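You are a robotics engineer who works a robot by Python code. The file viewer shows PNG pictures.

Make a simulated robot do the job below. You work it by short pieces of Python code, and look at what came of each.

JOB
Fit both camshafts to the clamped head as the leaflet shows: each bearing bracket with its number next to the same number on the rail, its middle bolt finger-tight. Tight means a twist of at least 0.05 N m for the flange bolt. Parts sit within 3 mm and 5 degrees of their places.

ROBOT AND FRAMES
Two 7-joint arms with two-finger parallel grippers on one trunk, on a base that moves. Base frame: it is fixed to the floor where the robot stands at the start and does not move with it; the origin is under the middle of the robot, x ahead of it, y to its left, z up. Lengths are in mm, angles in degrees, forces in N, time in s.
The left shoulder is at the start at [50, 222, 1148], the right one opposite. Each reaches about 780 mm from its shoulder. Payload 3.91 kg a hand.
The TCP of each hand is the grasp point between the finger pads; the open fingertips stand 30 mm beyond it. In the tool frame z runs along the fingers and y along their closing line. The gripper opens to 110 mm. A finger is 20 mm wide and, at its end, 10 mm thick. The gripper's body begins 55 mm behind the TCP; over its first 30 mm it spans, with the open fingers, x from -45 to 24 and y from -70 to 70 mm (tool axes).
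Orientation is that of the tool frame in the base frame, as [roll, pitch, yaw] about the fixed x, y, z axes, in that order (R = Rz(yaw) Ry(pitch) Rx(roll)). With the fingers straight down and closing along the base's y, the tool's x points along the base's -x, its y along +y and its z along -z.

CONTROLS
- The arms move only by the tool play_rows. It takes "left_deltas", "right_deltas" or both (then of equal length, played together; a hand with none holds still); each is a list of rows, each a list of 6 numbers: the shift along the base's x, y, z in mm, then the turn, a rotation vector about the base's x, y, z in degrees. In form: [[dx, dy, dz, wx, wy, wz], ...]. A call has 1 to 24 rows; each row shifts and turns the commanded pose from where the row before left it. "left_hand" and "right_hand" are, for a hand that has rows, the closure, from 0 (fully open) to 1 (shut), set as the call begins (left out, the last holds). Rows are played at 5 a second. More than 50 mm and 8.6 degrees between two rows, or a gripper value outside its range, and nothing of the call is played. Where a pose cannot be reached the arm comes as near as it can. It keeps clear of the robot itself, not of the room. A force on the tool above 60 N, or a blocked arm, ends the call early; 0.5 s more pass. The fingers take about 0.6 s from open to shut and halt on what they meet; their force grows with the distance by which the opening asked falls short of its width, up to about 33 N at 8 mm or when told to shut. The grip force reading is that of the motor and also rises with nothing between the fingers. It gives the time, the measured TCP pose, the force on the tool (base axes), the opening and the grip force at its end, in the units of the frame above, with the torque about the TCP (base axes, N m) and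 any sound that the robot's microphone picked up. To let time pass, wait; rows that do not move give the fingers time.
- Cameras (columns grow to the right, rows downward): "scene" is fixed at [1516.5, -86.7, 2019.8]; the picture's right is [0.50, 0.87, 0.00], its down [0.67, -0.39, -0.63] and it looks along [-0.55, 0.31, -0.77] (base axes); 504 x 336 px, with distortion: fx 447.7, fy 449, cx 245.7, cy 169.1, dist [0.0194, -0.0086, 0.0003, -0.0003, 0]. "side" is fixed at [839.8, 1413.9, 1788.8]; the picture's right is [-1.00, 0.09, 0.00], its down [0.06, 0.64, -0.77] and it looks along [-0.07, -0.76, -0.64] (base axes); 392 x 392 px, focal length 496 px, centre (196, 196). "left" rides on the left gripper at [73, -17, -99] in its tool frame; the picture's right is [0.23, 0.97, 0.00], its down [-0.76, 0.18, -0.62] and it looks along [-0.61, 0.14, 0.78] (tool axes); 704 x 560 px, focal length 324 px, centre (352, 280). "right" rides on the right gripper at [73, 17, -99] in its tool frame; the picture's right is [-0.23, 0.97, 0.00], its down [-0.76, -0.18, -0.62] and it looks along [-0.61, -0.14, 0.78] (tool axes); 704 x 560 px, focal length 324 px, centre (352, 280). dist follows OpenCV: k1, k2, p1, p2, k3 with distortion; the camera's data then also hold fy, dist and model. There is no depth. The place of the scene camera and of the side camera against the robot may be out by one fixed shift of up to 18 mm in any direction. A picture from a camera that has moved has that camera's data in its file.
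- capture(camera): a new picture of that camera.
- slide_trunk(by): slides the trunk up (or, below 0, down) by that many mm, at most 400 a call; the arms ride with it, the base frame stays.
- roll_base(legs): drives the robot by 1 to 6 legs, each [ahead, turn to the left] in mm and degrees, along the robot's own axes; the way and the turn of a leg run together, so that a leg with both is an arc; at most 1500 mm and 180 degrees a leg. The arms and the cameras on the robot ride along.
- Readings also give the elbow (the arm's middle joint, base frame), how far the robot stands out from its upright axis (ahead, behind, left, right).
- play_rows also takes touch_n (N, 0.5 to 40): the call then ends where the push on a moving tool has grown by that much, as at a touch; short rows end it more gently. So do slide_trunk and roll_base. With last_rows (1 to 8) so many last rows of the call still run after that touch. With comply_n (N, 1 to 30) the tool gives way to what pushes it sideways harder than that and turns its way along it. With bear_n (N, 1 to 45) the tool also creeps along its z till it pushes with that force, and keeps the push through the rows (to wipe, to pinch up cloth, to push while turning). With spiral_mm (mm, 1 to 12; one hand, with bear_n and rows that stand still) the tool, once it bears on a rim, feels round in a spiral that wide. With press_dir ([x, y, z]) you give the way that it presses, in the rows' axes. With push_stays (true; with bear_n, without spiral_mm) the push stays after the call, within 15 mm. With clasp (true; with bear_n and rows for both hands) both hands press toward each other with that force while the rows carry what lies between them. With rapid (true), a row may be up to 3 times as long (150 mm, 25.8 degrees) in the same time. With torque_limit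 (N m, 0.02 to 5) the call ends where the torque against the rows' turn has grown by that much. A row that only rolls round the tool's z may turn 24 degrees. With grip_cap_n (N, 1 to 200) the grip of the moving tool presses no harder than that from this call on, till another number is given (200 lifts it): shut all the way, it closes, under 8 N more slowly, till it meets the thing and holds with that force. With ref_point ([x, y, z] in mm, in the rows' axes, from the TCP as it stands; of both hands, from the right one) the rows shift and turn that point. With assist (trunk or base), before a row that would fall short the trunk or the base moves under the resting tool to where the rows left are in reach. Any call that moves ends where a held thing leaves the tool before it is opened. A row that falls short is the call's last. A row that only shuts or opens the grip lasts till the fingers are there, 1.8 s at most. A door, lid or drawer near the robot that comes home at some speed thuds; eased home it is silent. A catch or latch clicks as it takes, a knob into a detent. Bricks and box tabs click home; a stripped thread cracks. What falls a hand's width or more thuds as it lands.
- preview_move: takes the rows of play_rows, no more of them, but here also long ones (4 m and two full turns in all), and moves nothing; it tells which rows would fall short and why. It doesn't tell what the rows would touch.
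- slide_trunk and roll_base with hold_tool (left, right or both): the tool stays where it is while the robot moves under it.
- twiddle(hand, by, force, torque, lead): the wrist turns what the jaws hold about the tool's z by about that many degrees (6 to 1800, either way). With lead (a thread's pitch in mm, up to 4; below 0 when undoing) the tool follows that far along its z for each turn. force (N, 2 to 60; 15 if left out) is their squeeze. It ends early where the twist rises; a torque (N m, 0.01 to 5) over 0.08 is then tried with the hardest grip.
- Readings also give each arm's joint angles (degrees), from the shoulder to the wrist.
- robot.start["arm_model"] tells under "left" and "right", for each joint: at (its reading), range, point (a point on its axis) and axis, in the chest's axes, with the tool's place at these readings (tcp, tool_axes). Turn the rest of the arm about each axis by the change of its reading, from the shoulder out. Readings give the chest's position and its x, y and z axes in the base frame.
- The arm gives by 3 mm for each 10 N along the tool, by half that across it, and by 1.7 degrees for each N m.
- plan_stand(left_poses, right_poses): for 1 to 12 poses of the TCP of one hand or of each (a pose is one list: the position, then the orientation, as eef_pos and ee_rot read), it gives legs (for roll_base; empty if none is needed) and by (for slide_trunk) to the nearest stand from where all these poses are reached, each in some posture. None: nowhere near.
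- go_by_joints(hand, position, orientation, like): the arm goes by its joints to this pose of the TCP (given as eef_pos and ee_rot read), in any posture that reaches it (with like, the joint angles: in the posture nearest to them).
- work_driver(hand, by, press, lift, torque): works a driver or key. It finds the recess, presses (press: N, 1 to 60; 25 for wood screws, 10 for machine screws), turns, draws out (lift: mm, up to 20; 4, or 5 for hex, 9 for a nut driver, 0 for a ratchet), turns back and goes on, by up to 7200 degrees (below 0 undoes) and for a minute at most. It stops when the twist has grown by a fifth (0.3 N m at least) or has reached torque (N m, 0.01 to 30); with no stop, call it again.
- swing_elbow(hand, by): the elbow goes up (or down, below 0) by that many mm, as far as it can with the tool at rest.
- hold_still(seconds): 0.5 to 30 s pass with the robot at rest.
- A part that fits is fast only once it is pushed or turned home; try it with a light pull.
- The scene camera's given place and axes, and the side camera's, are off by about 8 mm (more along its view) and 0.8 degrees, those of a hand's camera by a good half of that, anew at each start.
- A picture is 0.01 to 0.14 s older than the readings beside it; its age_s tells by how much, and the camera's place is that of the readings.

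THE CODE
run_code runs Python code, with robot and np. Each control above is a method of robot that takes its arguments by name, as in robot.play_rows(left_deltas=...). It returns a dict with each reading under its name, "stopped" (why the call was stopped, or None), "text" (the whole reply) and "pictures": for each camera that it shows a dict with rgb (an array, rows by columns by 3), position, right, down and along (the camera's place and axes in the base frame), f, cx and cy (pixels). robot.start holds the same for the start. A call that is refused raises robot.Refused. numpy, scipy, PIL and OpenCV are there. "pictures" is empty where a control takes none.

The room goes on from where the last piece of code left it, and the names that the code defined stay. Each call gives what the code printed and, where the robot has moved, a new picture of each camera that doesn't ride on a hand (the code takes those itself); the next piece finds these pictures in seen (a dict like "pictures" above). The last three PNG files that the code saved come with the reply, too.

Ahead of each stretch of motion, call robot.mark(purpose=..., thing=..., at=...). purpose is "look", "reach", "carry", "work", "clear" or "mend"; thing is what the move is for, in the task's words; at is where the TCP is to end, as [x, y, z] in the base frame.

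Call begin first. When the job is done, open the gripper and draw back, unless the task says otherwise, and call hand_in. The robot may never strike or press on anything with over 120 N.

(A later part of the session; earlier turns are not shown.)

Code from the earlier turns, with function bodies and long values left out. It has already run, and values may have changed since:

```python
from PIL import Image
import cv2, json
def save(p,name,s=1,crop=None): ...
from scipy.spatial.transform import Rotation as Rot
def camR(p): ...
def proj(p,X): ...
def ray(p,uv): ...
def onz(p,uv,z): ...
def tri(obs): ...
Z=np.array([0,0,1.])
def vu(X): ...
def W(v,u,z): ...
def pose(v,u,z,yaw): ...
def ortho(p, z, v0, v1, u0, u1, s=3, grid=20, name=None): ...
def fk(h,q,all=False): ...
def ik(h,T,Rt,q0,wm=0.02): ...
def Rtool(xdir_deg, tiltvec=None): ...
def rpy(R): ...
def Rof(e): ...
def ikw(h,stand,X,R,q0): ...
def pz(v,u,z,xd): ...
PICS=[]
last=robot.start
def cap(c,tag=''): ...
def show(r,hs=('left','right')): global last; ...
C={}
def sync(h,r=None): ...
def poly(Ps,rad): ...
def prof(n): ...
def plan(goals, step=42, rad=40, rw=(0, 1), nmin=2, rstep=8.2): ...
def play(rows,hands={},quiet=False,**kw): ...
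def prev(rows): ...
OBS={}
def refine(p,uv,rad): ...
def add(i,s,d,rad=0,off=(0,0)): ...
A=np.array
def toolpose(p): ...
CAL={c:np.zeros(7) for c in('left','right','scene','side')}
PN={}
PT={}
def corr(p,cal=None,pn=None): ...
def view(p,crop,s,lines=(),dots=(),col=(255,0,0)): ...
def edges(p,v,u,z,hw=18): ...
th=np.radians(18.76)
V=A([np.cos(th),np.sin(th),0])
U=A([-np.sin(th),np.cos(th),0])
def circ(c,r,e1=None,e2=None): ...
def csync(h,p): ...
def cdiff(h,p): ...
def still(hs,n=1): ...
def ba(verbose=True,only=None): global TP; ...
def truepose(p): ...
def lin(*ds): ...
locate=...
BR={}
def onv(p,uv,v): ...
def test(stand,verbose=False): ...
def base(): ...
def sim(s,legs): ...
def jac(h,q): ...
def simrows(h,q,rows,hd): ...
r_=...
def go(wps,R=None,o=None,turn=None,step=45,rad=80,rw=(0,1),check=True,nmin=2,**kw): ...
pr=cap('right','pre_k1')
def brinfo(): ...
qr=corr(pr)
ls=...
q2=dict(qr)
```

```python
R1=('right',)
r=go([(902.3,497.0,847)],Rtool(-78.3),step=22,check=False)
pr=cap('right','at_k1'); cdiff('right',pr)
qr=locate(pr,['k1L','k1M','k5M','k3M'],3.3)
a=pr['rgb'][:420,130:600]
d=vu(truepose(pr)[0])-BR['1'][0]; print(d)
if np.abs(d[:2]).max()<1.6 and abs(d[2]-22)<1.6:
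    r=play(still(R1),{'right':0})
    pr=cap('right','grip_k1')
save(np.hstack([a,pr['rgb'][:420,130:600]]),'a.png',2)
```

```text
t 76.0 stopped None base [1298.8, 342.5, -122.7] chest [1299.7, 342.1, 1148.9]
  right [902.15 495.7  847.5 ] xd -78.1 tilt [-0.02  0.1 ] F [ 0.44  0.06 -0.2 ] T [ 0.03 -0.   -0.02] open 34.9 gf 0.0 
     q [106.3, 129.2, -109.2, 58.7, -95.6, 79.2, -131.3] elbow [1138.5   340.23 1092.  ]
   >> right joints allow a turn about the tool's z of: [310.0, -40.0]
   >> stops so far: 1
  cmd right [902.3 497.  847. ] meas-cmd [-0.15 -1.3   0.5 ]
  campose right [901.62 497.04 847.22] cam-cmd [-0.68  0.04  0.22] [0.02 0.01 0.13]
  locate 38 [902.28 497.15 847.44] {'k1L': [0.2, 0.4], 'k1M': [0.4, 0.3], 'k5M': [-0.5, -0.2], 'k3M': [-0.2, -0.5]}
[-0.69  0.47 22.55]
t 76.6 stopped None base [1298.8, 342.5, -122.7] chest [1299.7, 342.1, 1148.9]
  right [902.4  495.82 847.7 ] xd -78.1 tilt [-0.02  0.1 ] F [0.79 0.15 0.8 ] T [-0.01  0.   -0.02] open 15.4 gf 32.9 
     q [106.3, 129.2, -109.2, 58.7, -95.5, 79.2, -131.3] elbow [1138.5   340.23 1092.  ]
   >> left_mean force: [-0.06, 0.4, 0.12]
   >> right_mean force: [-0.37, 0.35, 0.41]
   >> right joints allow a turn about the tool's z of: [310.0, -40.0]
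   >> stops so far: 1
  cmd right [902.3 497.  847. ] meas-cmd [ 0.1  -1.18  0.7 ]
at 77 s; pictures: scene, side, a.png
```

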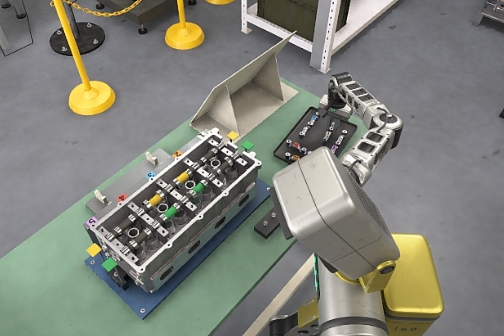

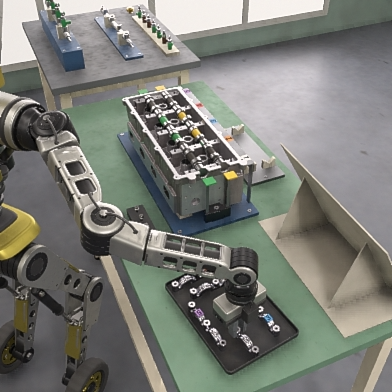

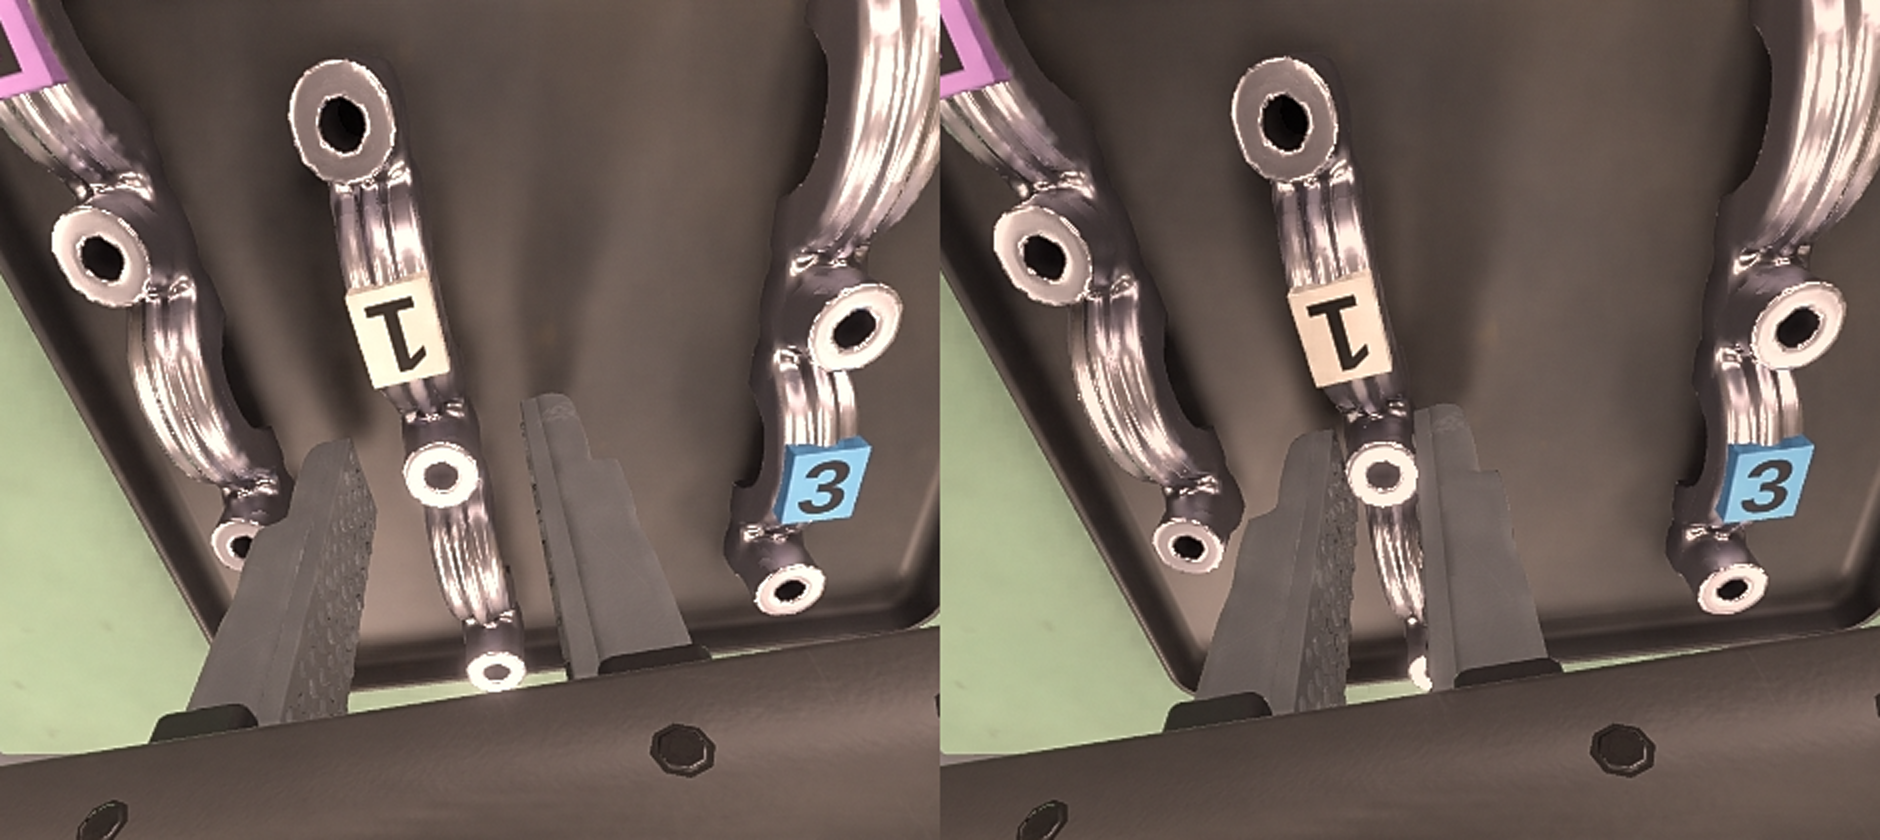

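```python
GP=pr
robot.mark(purpose='carry',thing='bearing bracket 1',at=list(W(776.4,79.5,1005)))
r=go([(902.3,497,930),(825,320,1050),(776.4,79.5,1050),(776.4,79.5,1026)],Rtool(180),step=42,rad=90,rw=(0.06,0.9))
pr=cap('right','over_k1'); cdiff('right',pr); save(pr['rgb'][:420],'right.png',2.4)
```

```text
17 rows: every row is in reach
t 80.5 stopped None base [1298.8, 342.6, -122.7] chest [1299.2, 342.2, 1148.3]
  right [ 776.92   77.56 1026.2 ] xd -180.0 tilt [-0.2 -0.1] F [ 0.16  0.47 -0.7 ] T [ 0.02 -0.02  0.  ] open 15.5 gf 32.9 
     q [67.5, 94.1, -55.8, 104.1, -85.6, 100.8, 49.6] elbow [ 974.33  275.38 1160.1 ]
   >> right joints allow a turn about the tool's z of: [120.0, -220.0]
   >> stops so far: 1
  cmd right [ 776.4   79.5 1026. ] meas-cmd [ 0.52 -1.94  0.2 ]
  campose right [ 776.81   77.12 1025.69] cam-cmd [ 0.41 -2.38 -0.31] [-0.12  0.12 -0.04]
at 80 s; pictures: scene, side, right.png
```

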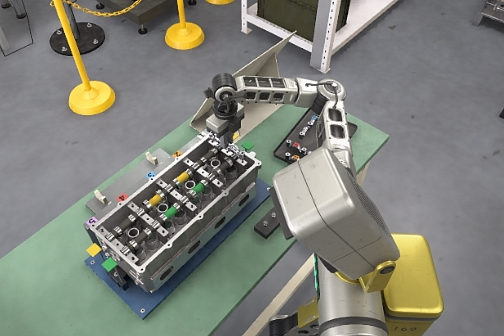

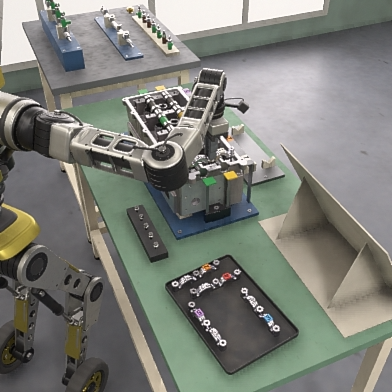

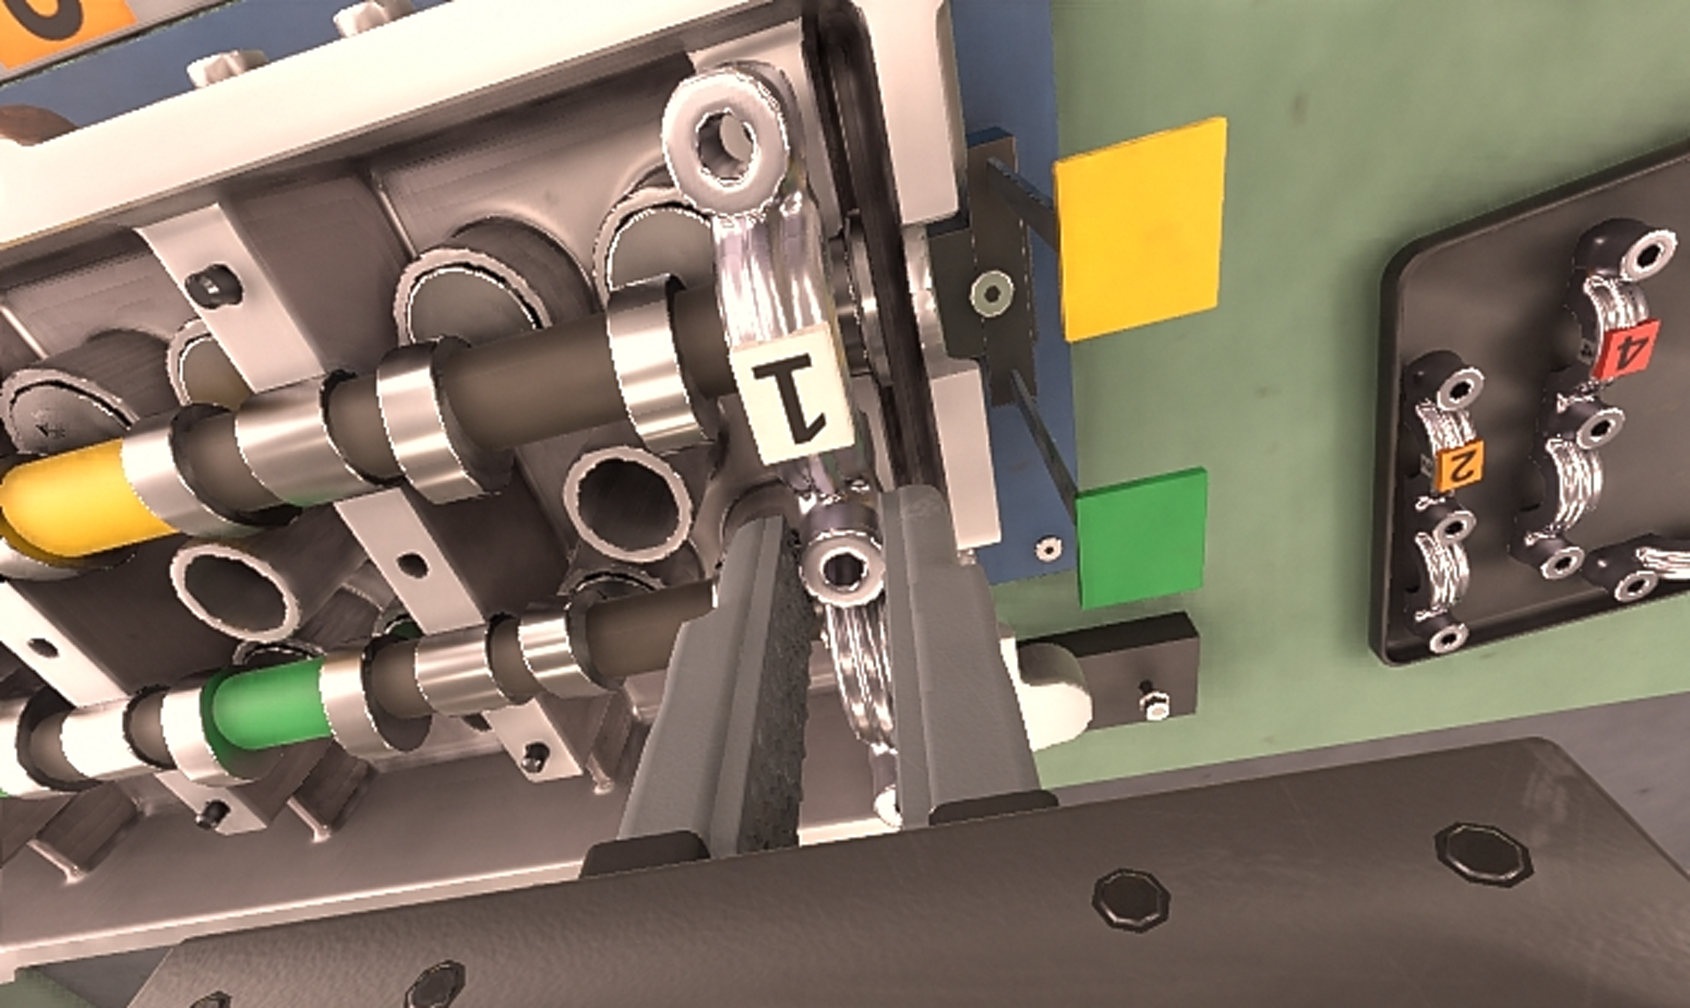

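```python
add(pr['id'],2.4,{'m2':(412,565),'m3':(44,646),'t1':(628,503),'t2':(235,587),'s++':(1049,549),'k2L':(1459,387),'k2M':(1455,524),'k2E':(1448,637),'k4L':(1649,257),'k4M':(1599,426),'k4E':(1561,561),'k5L':(1634,585)})
ba(False); qr=corr(pr)
print({k:(proj(qr,PT[k])[0]-uv).round(1).tolist() for (i,k),uv in OBS.items() if i==pr['id']})
for k in ['m%d'%i for i in range(1,6)]: print(k,vu(PT[k]))
print(vu(truepose(pr)[0]))
def fitring(q,X,r=8.0,z=None,search=1.5):
    # fit the centre of a level ring (boss top) to the strongest edges, near X
    g=cv2.GaussianBlur(q['rgb'].astype(np.float32).mean(2),(0,0),0.6)
    def samp(c,rr):
        uv=proj(q,circ(c,rr))-.5; return cv2.remap(g,uv[:,:1].astype(np.float32),uv[:,1:].astype(np.float32),cv2.INTER_LINEAR)[:,0]
    def sc(c): return np.mean(samp(c,r-.45)-samp(c,r+.65))+np.mean(samp(c,3.9)-samp(c,2.8))
    best=A(X,float)
    for st,n in((search/4,4),(search/16,3)):
        cs=[best+W(a*st,b*st,0) for a in range(-n,n+1) for b in range(-n,n+1)]; best=cs[int(np.argmax([sc(c) for c in cs]))]
    return best
def inhand(p,dz):
    q=corr(p); T,R=truepose(p)
    return [fitring(q,T+R@A([x,0,dz]),search=2.5) for x in(63,0)]
def align(p,n,dz,name='a.png'):
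    q=corr(p); L,M=inhand(p,dz); m=PT['m%s'%n]
    eL=vu(L-(m-63*V)); eM=vu(M-m); print('L-pin',eL,'M-m',eM,'len',np.linalg.norm(L-M).round(2),'yaw err %.2f'%np.degrees((eM[1]-eL[1])/63))
    ls=[circ(L,8),circ(M,8),circ(L,3.3),circ(M,3.3)]
    for k in range(1,6):
        c=PT['m%d'%k]
        for s in(-1,1):
            ls+=[(A([c+W(-74,s*8.75,0),c+W(75,s*8.75,0)]),(0,255,0)),(circ(c+s*63.2*V,3.4),(0,255,0))]
    Image.fromarray(view(q,(40,0,620,370),3,ls)).save(name); return eL,eM
align(pr,1,22.5);
```

```text
{'m2': [0.0, -0.1], 'm3': [-0.1, 0.1], 't1': [0.8, -0.5], 't2': [-0.1, 0.3], 's++': [-0.2, -0.2], 'k2L': [-0.0, 0.2], 'k2M': [-0.2, 0.3], 'k2E': [0.0, 0.1], 'k4L': [-0.2, -0.3], 'k4M': [0.0, 0.1], 'k4E': [0.1, 0.2], 'k5L': [0.2, 0.0]}
m1 [776.7   79.22 960.79]
m2 [776.38 -27.89 960.73]
m3 [ 776.09 -135.62  960.62]
m4 [ 776.   -242.73  960.55]
m5 [ 775.26 -346.17  960.63]
[ 777.23   78.49 1025.86]
L-pin [-0.26 -0.84 42.61] M-m [-0.57 -0.79 42.57] len 62.69 yaw err 0.05
at 80 s; pictures: a.png
```

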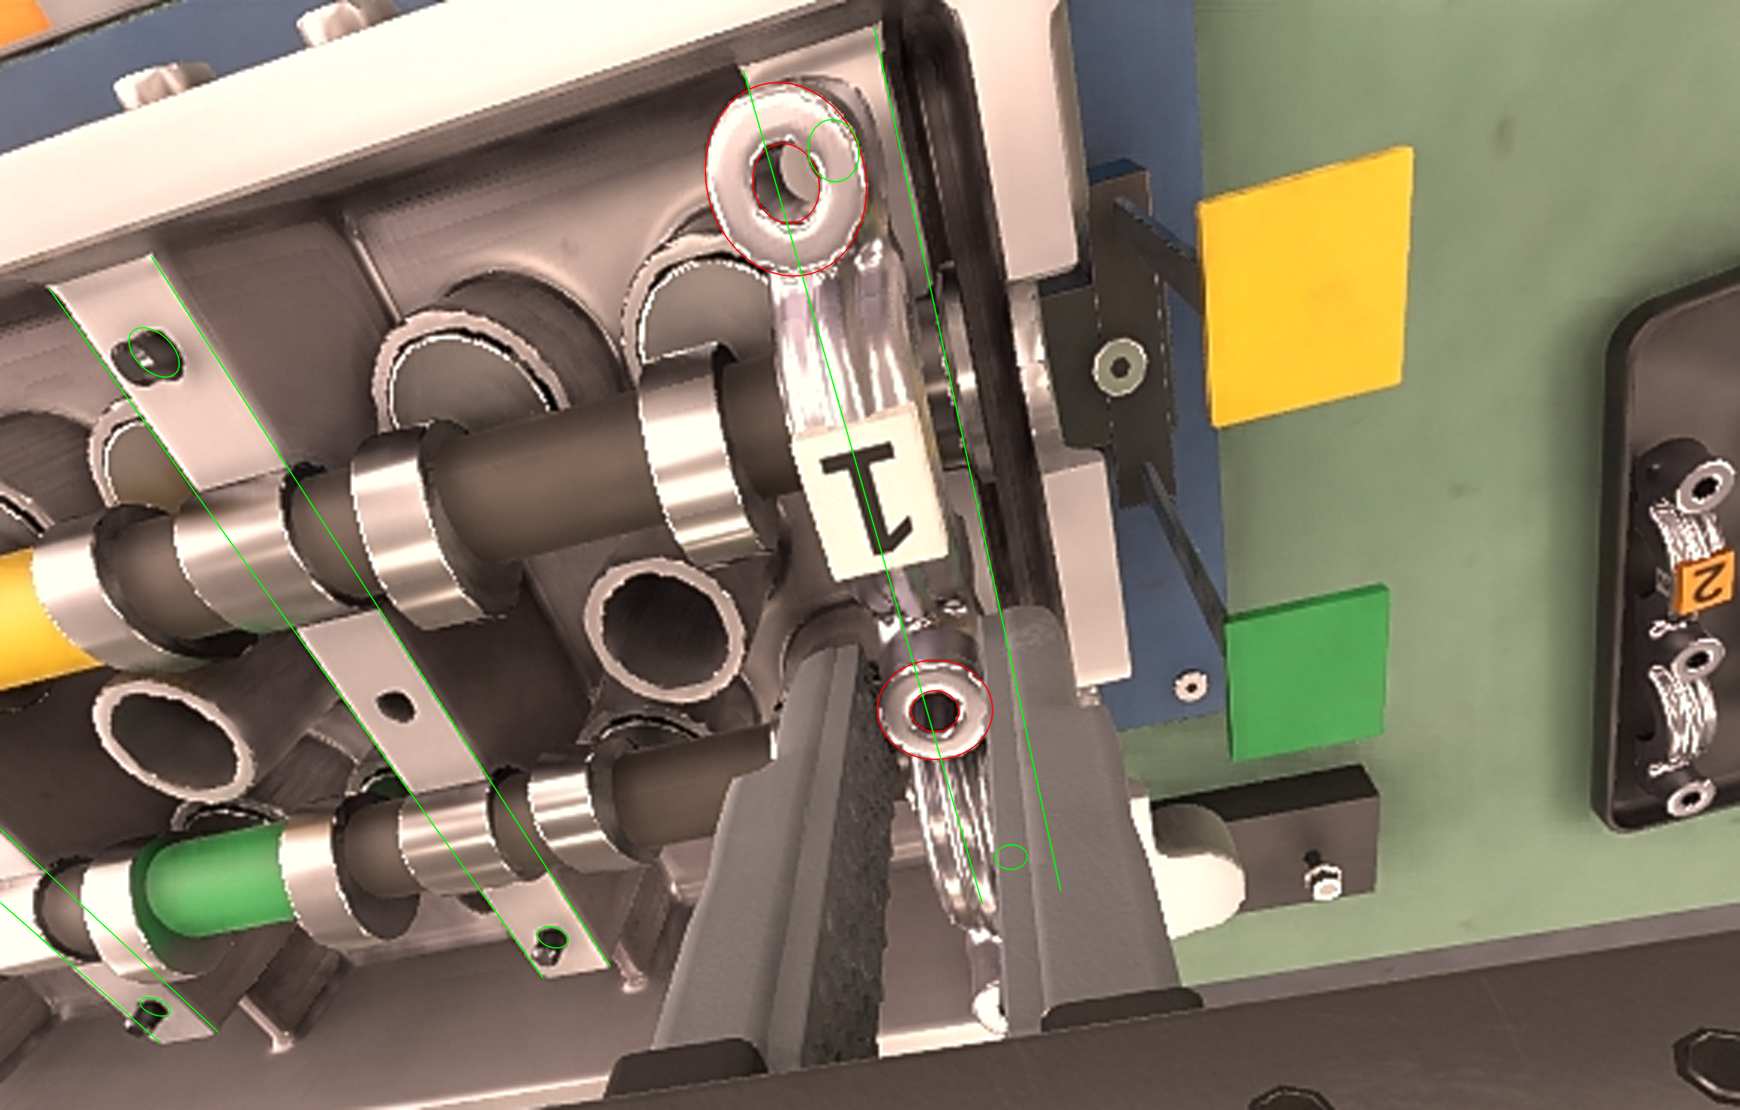

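```python
r=play({'right':lin((.4,.15,-4.5),(.4,.15,-4.5))})
pr=cap('right','near_k1'); cdiff('right',pr)
qr=locate(pr,['m2','k2L','k2M','k2E','k4M','k4E'],3.3)
eL,eM=align(pr,1,22.5)
```

```text
t 81.3 stopped None base [1298.8, 342.5, -122.7] chest [1299.2, 342.2, 1148.3]
  right [ 777.88   79.14 1018.2 ] xd -180.0 tilt [-0.2 -0.1] F [ 0.88 -0.51 -1.2 ] T [ 0.    0.   -0.03] open 15.5 gf 33.2 
     q [66.5, 94.8, -56.9, 104.7, -85.7, 98.7, 49.6] elbow [ 977.04  285.87 1162.8 ]
   >> right joints allow a turn about the tool's z of: [120.0, -220.0]
   >> stops so far: 1
  cmd right [ 777.2   79.8 1017. ] meas-cmd [ 0.68 -0.66  1.2 ]
  campose right [ 777.79   77.53 1015.52] cam-cmd [ 0.59 -2.27 -1.48] [-0.11  0.24 -0.07]
  locate 41 [ 777.83   78.52 1015.91] {'m2': [0.0, 0.1], 'k2L': [0.1, -0.2], 'k2M': [0.8, -0.5], 'k2E': [0.1, 0.4], 'k4M': [-0.3, 0.0], 'k4E': [-0.4, 0.3]}
L-pin [ 0.41 -0.85 32.87] M-m [-0.05 -0.72 32.62] len 62.53 yaw err 0.11
at 81 s; pictures: scene, side, a.png
```

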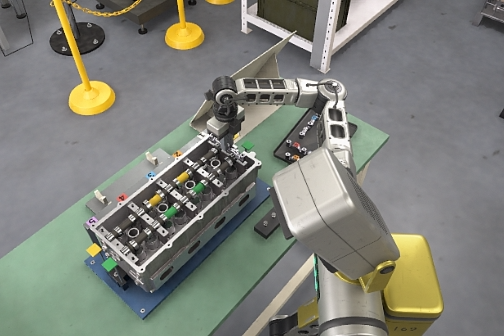

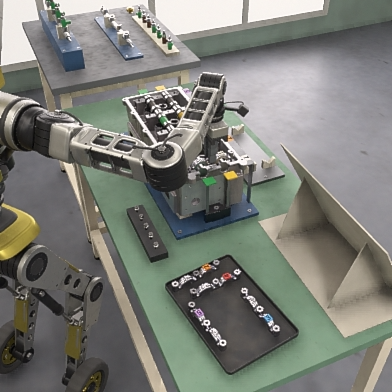

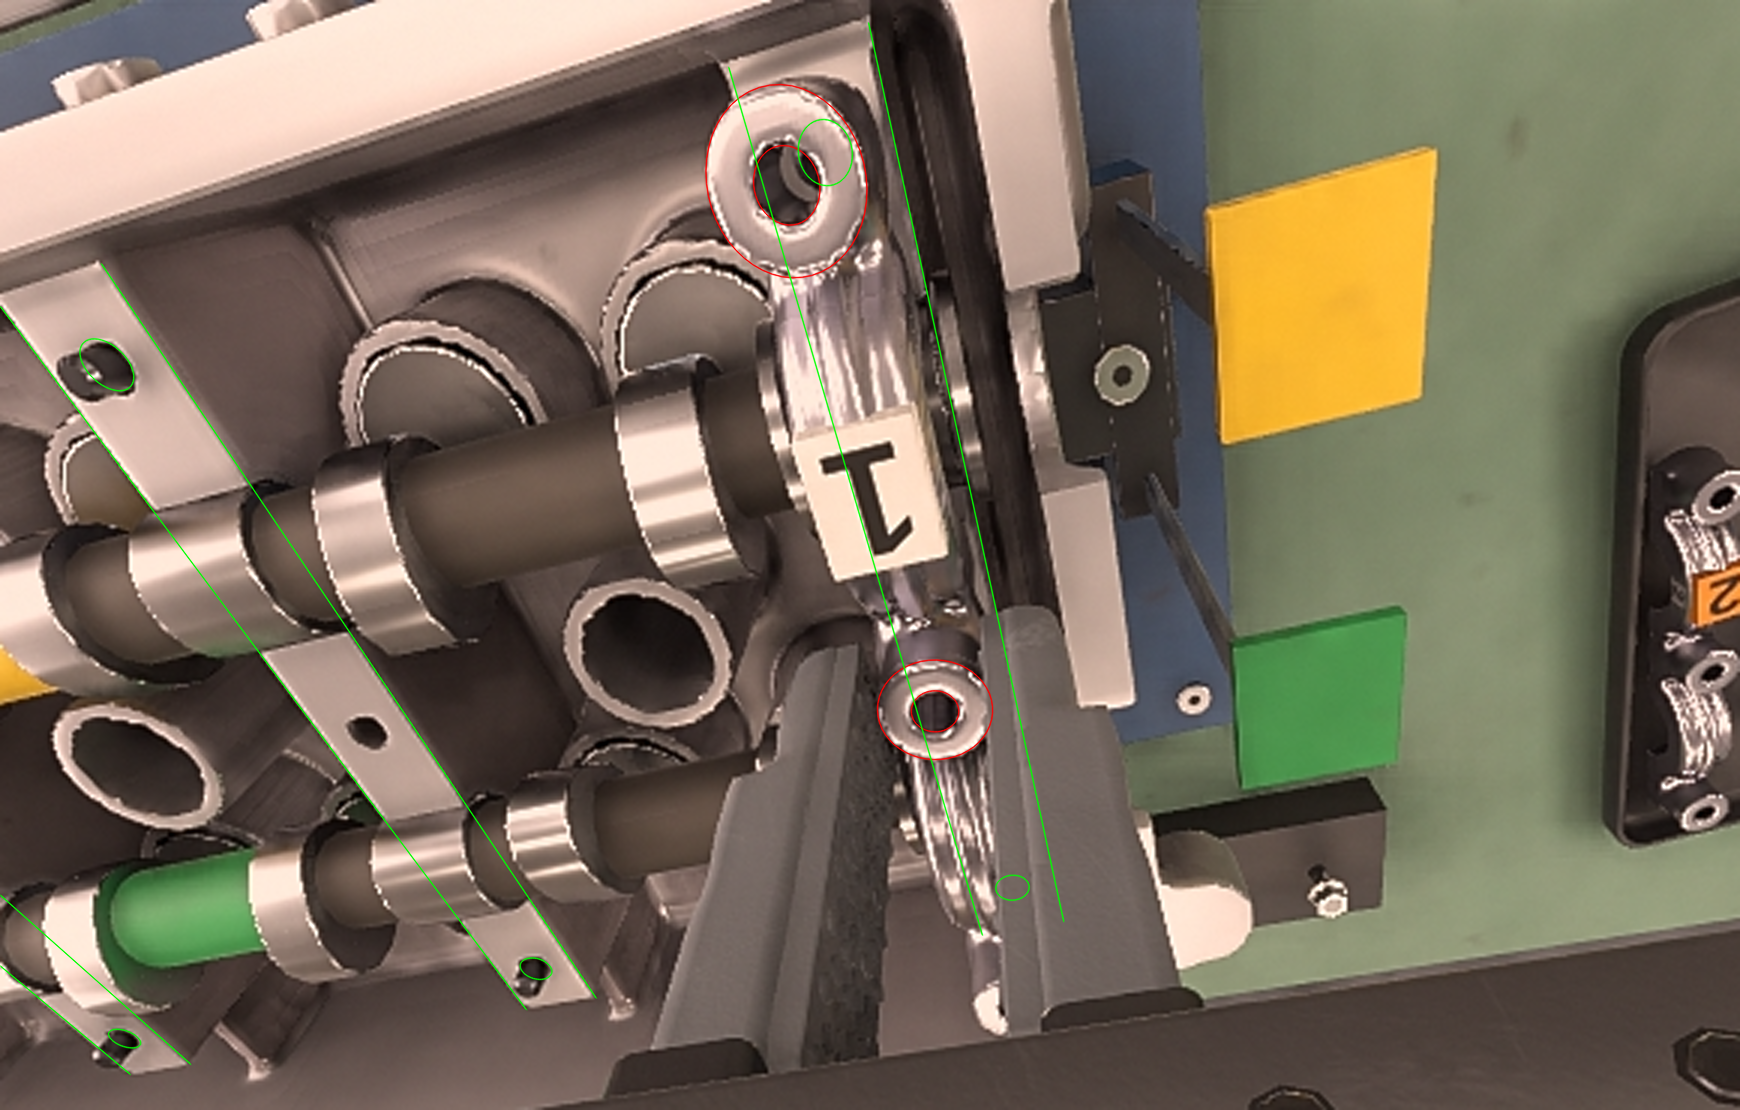

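```python
r=play({'right':lin((-.3,.55,-1.5),*[(0,0,-2)]*4,*[(0,0,-1.2)]*3)},touch_n=4)
pr=cap('right','seat_k1'); cdiff('right',pr)
qr=locate(pr,['m2','k2L','k2M','k2E','k4M','k4E'],3.3)
eL,eM=align(pr,1,22.5)
```

```text
t 83.3 stopped None base [1298.8, 342.5, -122.7] chest [1299.4, 342.2, 1148.4]
  right [ 777.12   79.39 1005.8 ] xd 179.9 tilt [-0.  -0.1] F [-0.66  0.23  2.6 ] T [ 0.06 -0.18  0.03] open 15.5 gf 33.2 
     q [65.3, 95.2, -58.1, 104.6, -86.0, 96.4, 49.1] elbow [ 982.14  281.92 1162.3 ]
   >> right joints allow a turn about the tool's z of: [120.0, -220.0]
   >> stops so far: 1
  cmd right [ 776.9    80.35 1003.9 ] meas-cmd [ 0.22 -0.96  1.9 ]
  campose right [ 777.14   80.14 1004.04] cam-cmd [ 0.24 -0.21  0.14] [ 0.11  0.02 -0.09]
  locate 42 [ 776.79   79.54 1004.58] {'m2': [-0.1, 0.3], 'k2L': [0.0, -0.2], 'k2M': [0.7, -0.6], 'k2E': [0.1, 0.3], 'k4M': [-0.3, -0.0], 'k4E': [-0.4, 0.1]}
L-pin [-0.57  0.16 21.38] M-m [-1.04  0.32 21.29] len 62.53 yaw err 0.14
at 83 s; pictures: scene, side, a.png
```

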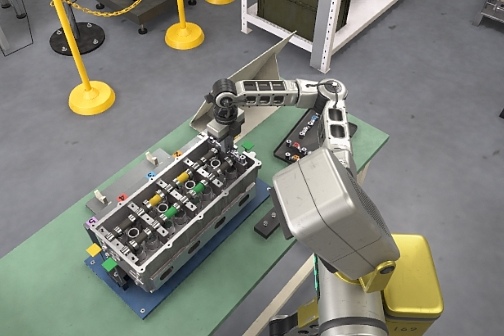

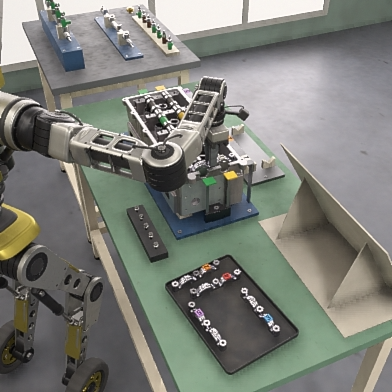

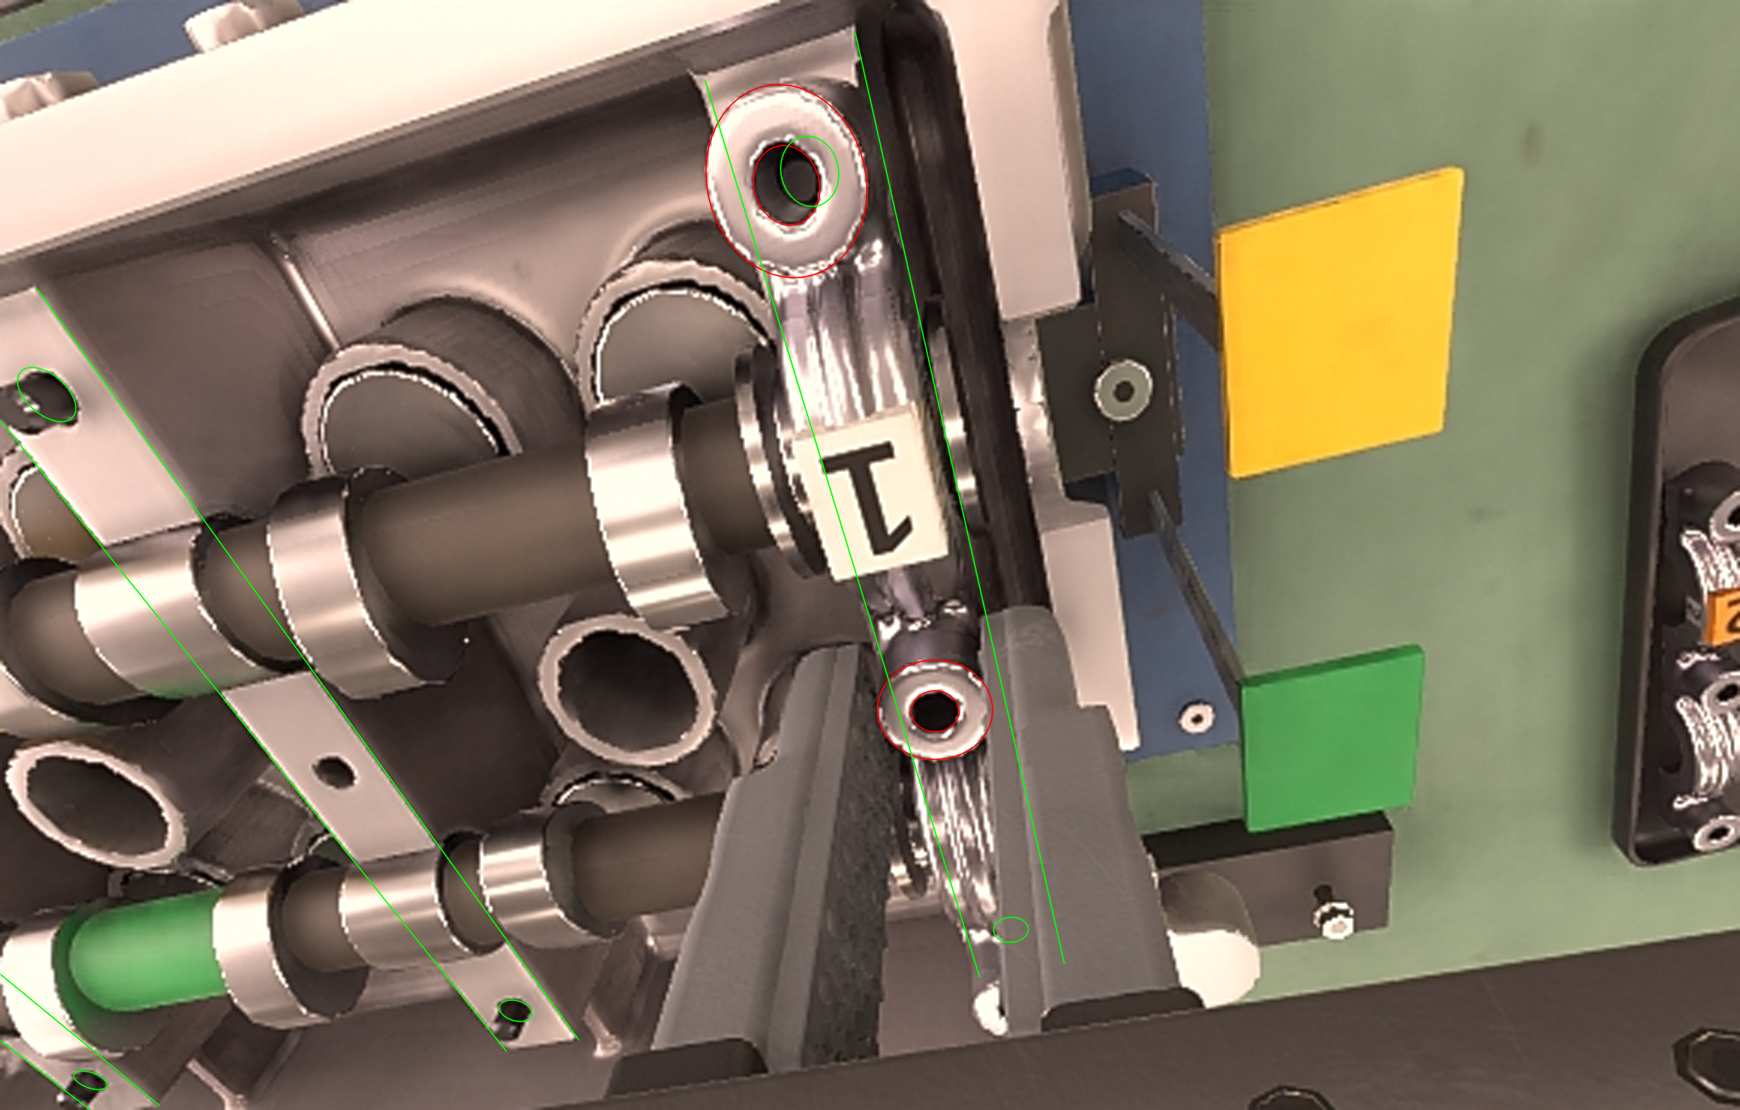

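```python
for key in [(41,'k2M'),(42,'k2M')]: OBS.pop(key,None)
brinfo()
robot.mark(purpose='clear',thing='bearing bracket 1',at=list(W(777,80,1045)))
r=play(still(R1),{'right':28})
p1=cap('right','rel_k1'); PN[p1['id']]=PN[pr['id']]; align(p1,1,22.8)
b=BR['2']
robot.mark(purpose='reach',thing='bearing bracket 2',at=list(W(b[0][0],b[0][1],847)))
r=go([(777,80.3,1048),(840,215,1040),(b[0][0],b[0][1],960),(b[0][0],b[0][1],872)],Rtool(b[1]),rad=50,rw=(0.1,0.8))
pr=cap('right','pre_k2'); cdiff('right',pr); qr=locate(pr,['k2L','k2M','k4M','k4E'],3.3); save(pr['rgb'][:420],'right.png',2.4)
print(vu(truepose(pr)[0])-b[0])
```

```text
1 [915.48 434.89 824.54] [902.61 496.9  824.03] [889.79 558.35 824.47] -78.2 126.1
2 [857.42 293.65 824.48] [919.31 306.04 824.12] [981.86 316.94 824.53] -169.4 126.6
3 [820.7  530.07 824.63] [827.73 467.83 824.12] [835.83 404.79 824.6 ] 96.9 126.2
4 [824.34 344.59 824.71] [886.28 349.79 824.03] [948.94 354.75 824.47] -175.3 125.0
5 [969.56 389.93 824.5 ] [958.72 452.64 824.01] [947.76 514.68 824.51] -80.1 126.6
t 84.0 stopped None base [1298.8, 342.5, -122.7] chest [1299.3, 342.3, 1148.3]
  right [ 776.07   79.43 1003.9 ] xd 179.9 tilt [0. 0.] F [0.8 1.1 0. ] T [ 0.01 -0.01  0.  ] open 27.3 gf 0.2 
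     q [65.2, 95.2, -58.2, 104.7, -86.1, 96.2, 49.1] elbow [ 982.14  281.92 1162.3 ]
   >> left_mean force: [0.05, -0.05, -0.21]
   >> right_mean force: [-0.24, -0.18, 0.95]
   >> right joints allow a turn about the tool's z of: [120.0, -220.0]
   >> stops so far: 1
  cmd right [ 776.9    80.35 1003.9 ] meas-cmd [-0.83 -0.92  0.  ]
L-pin [-1.61  1.02 22.51] M-m [-1.14  0.99 22.41] len 63.47 yaw err -0.03
11 rows: every row is in reach
t 86.6 stopped None base [1298.8, 342.5, -122.7] chest [1299.3, 342.3, 1148.3]
  right [921.75 304.96 873.  ] xd -169.7 tilt [0.2  0.04] F [ 0.19 -0.7  -1.  ] T [-0.04 -0.02 -0.03] open 27.3 gf 0.0 
     q [83.3, 137.4, -105.9, 111.5, -92.9, 69.5, 2.3] elbow [1186.93  343.21 1167.1 ]
   >> right joints allow a turn about the tool's z of: [170.0, -170.0]
   >> stops so far: 1
  cmd right [919.53 305.54 872.  ] meas-cmd [ 2.22 -0.58  1.  ]
  campose right [921.08 306.49 872.15] cam-cmd [1.55 0.95 0.15] [ 0.   -0.27 -0.3 ]
  locate 44 [920.83 305.12 872.46] {'k2L': [-0.5, -0.2], 'k2M': [1.6, -0.6], 'k4M': [0.0, 0.5], 'k4E': [-0.4, 0.3]}
[ 1.3  -0.42 48.08]
at 87 s; pictures: scene, side, a.png, right.png
```

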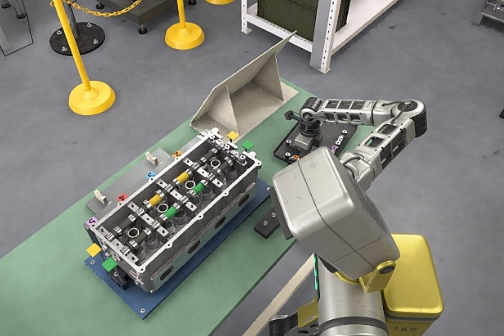

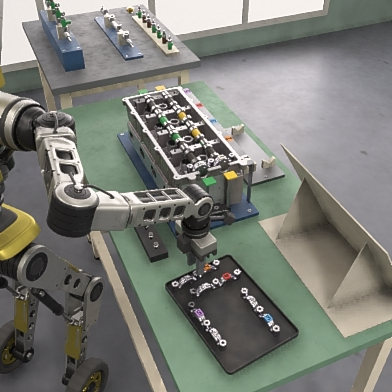

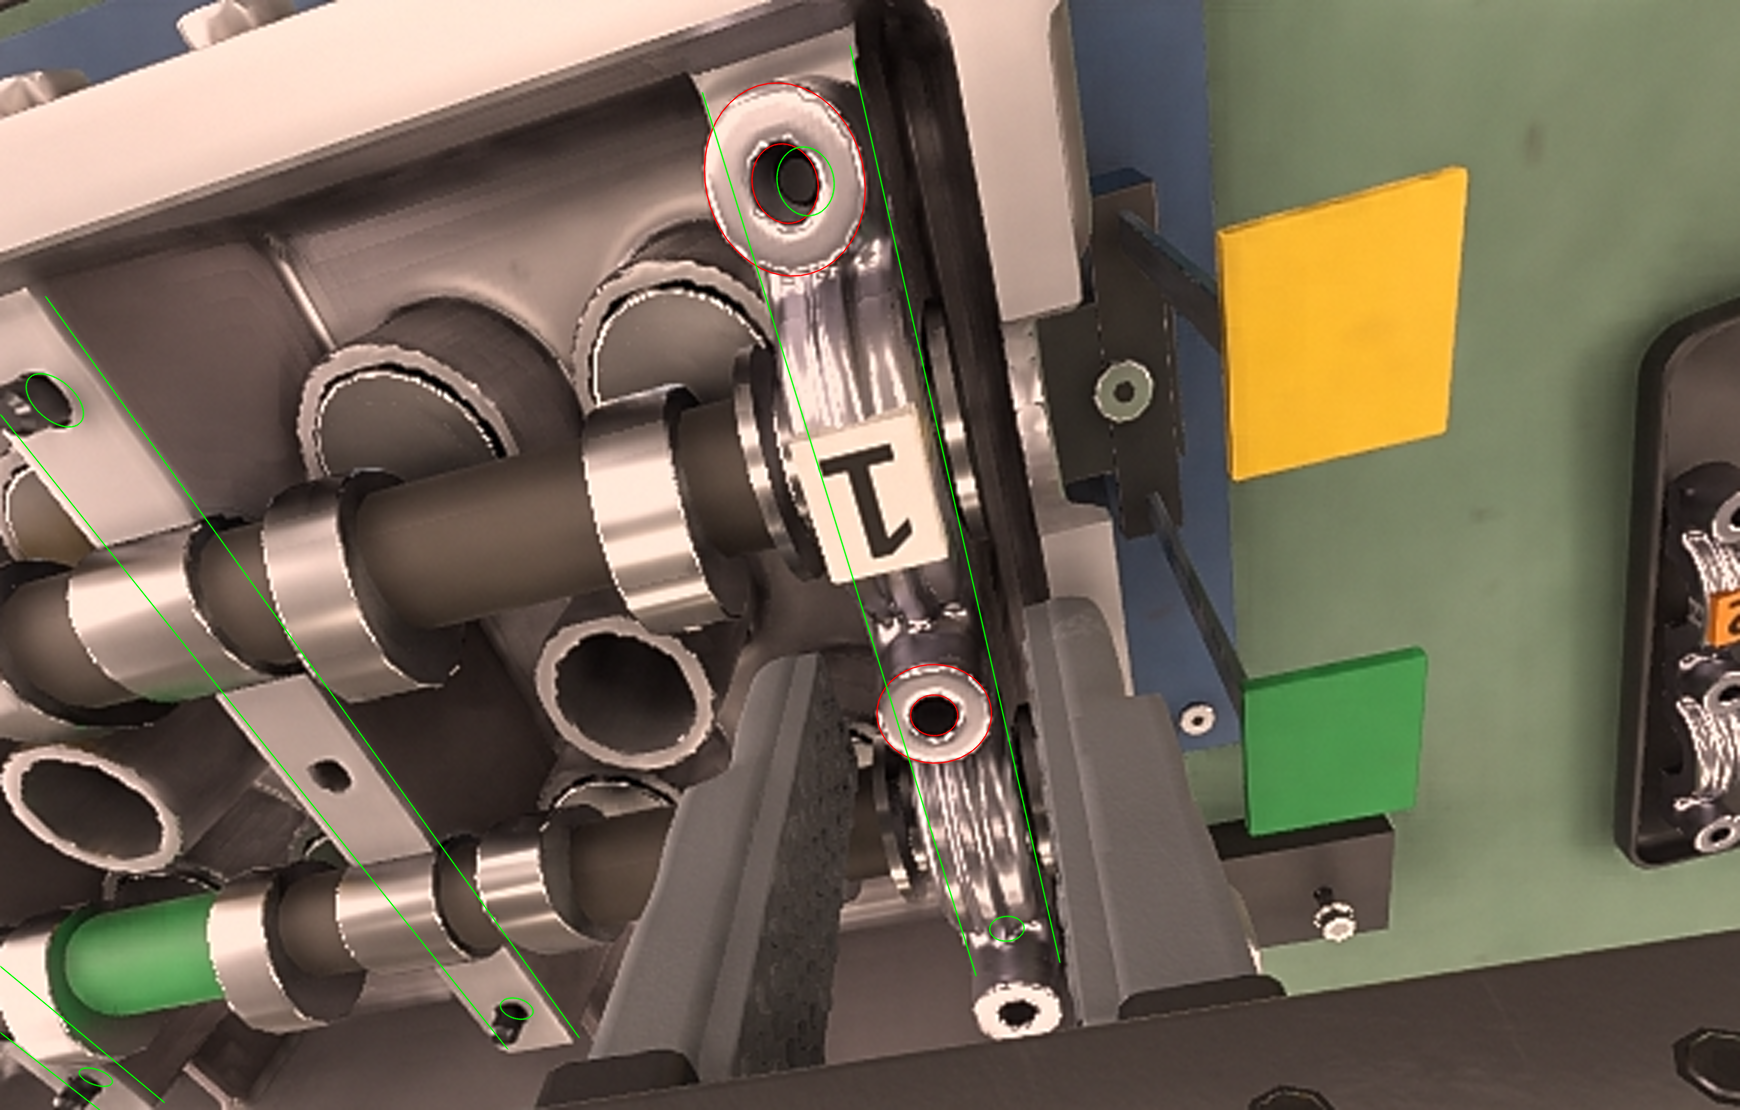

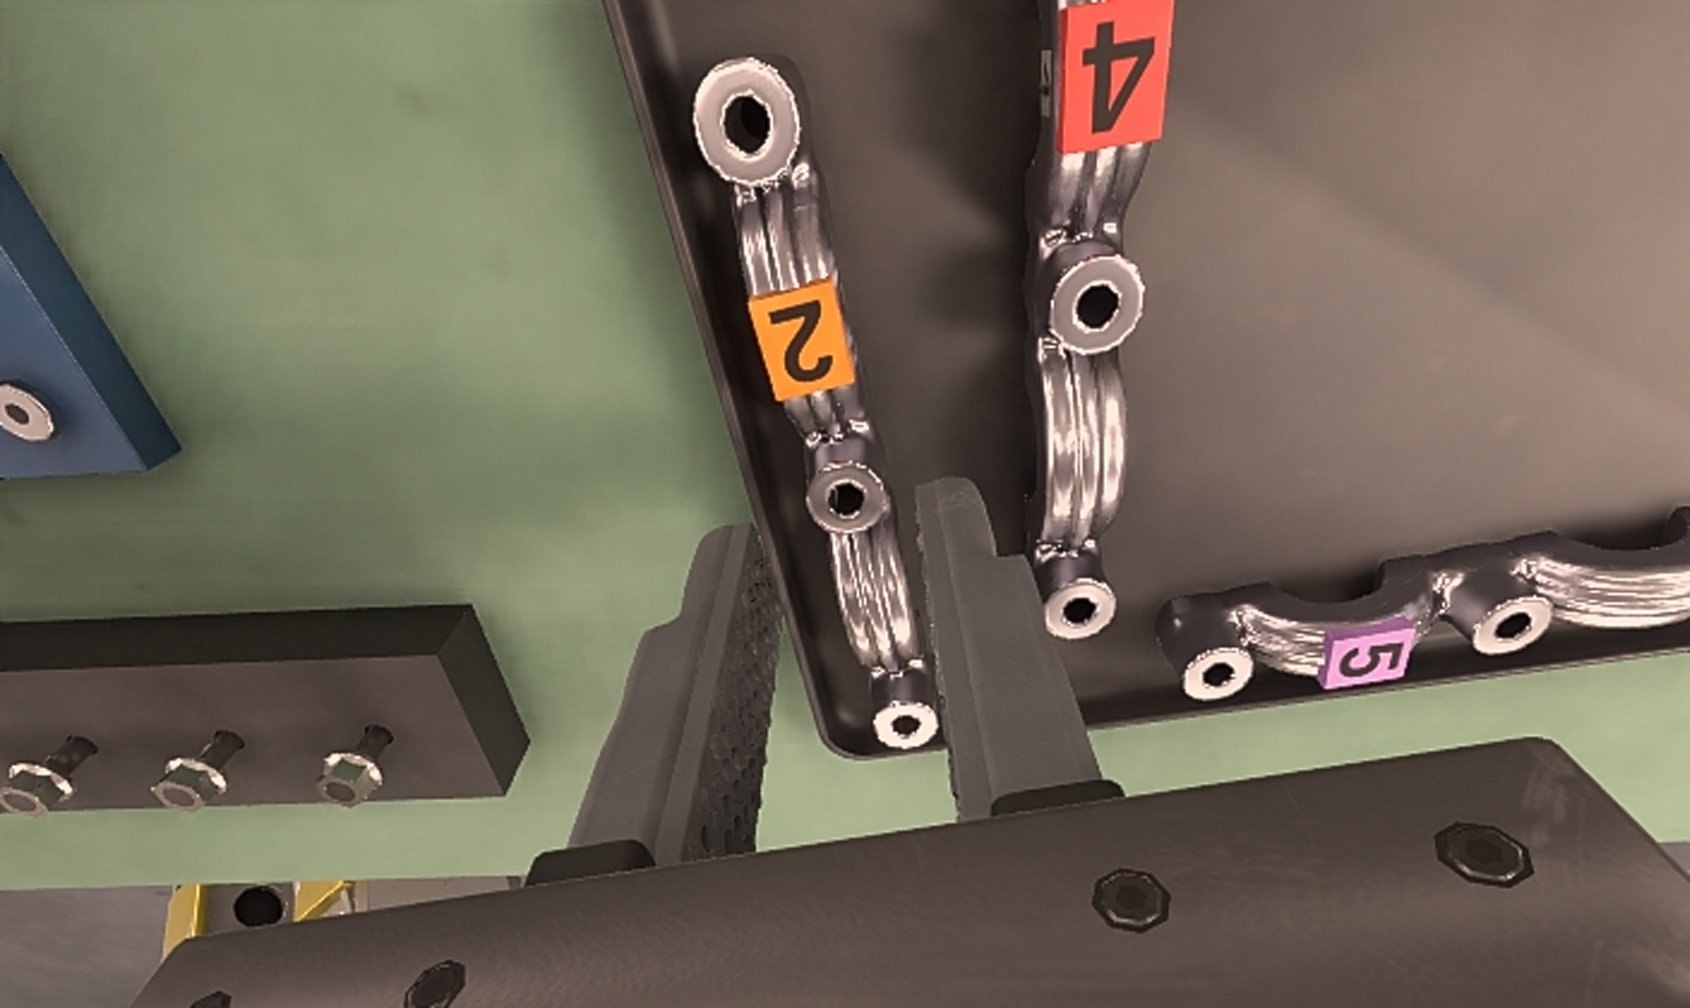

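```python
add(pr['id'],2.4,{'k2L':(747,122),'k2M':(847,497),'k2E':(905,725),'k4M':(1097,304),'k4E':(1079,609),'k5L':(1217,674),'k5M':(1513,624),'s++':(16,411),'B1':(342,791)})
add(40,2.4,{'B1':(1158,710)}); OBS.pop((40,'k2M'),None)
ba(False); brinfo(); qr=corr(pr)
rim,e=tri([(qr,A((833,752))/2.4),(corr(PICS[40]),A((1378,659))/2.4)]); print('rim',vu(rim),e,'B1',vu(PT['B1']),vu(PT['b1']))
def relyaw(p): R=truepose(p)[1]; return np.degrees(np.arctan2(R[:,0]@U,R[:,0]@V))
def wrap(a): return (a+180)%360-180
def pick_bracket(n,p):
    global pr,DZ
    q=corr(p); L,M,E=[fitring(q,PT['k'+n+e],search=2) for e in 'LME']; T,R=truepose(p)
    c=vu((L+M+E)/3); a=np.degrees(np.arctan2(*vu(L-E)[[1,0]])); d=c+[0,0,22.3]-vu(T); dy=wrap(a-relyaw(p))
    off=vu(T-C['right'][0]); print('need',d,dy,'true-cmd',off,'len',np.linalg.norm(L-E))
    assert np.abs(d[:2]).max()<4 and abs(dy)<2
    r=go([vu(C['right'][0])+d+0.4*off],Rot.from_rotvec(np.radians(dy*.8)*Z).as_matrix()@C['right'][1],step=14,check=False)
    assert not r['stopped'] and r['right_contact_force'][2]<3
    r=play(still(R1),{'right':0})
    pr=cap('right','grip_k'+n); save(pr['rgb'][:420],'right.png',2)
    assert 14<r['right_opening']<17.5
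if rim[2]<815.5:
    pick_bracket('2',pr); qr=locate(pr,['k4M','k4E','k5L','k5M'],3.3); DZ=truepose(pr)[0][2]-BR['2'][0][2]; print(DZ)
```

```text
1 [915.49 435.08 824.28] [902.59 497.1  823.79] [889.76 558.6  824.22] -78.2 126.2
2 [858.   294.09 824.14] [919.92 305.77 823.91] [981.98 317.03 824.35] -169.5 126.1
3 [820.63 530.29 824.38] [827.68 468.   823.9 ] [835.88 405.01 824.35] 96.9 126.2
4 [824.37 344.94 824.48] [886.47 350.16 823.89] [949.18 355.34 824.26] -175.2 125.2
5 [969.55 390.24 824.26] [958.72 452.85 823.73] [947.77 514.92 824.26] -80.1 126.6
rim [1002.73  297.31  810.77] [array([-0.1, -1.6]), array([0.3, 0.9])] B1 [982.04 181.37 840.51] [981.03 181.52 835.11]
need [ -1.14   0.06 -26.19] 0.23976118464821639 true-cmd [1.99 0.03 0.63] len 125.86264002730431
t 87.6 stopped None base [1298.8, 342.6, -122.7] chest [1299.8, 341.5, 1150.8]
  right [919.5  304.88 847.4 ] xd -169.3 tilt [-0.14 -0.33] F [-0.83 -0.56 -0.2 ] T [ 0.01 -0.    0.  ] open 27.3 gf 0.1 
     q [86.4, 135.8, -112.1, 109.4, -95.8, 65.8, 2.3] elbow [1179.36  345.47 1158.6 ]
   >> right joints allow a turn about the tool's z of: [170.0, -170.0]
   >> stops so far: 1
  cmd right [919.18 305.61 846.06] meas-cmd [ 0.32 -0.73  1.34]
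t 88.2 stopped None base [1298.8, 342.5, -122.7] chest [1299.7, 341.6, 1150.8]
  right [918.86 304.25 847.8 ] xd -169.3 tilt [-0.14 -0.33] F [ 0.    0.32 -0.2 ] T [-0.   -0.01 -0.02] open 15.4 gf 33.7 
     q [86.3, 135.8, -111.9, 109.5, -95.7, 65.9, 2.4] elbow [1180.6   347.58 1158.3 ]
   >> left_mean force: [0.36, 0.46, -0.18]
   >> right_mean force: [0.26, 0.42, 0.24]
   >> right joints allow a turn about the tool's z of: [170.0, -170.0]
   >> stops so far: 1
  cmd right [919.18 305.61 846.06] meas-cmd [-0.32 -1.36  1.74]
  locate 45 [920.06 304.6  846.37] {'k4M': [0.4, 0.2], 'k4E': [-0.1, 0.6], 'k5L': [-0.8, -7.5], 'k5M': [0.2, 0.2]}
22.237323838459474
at 88 s; pictures: scene, side, right.png
```

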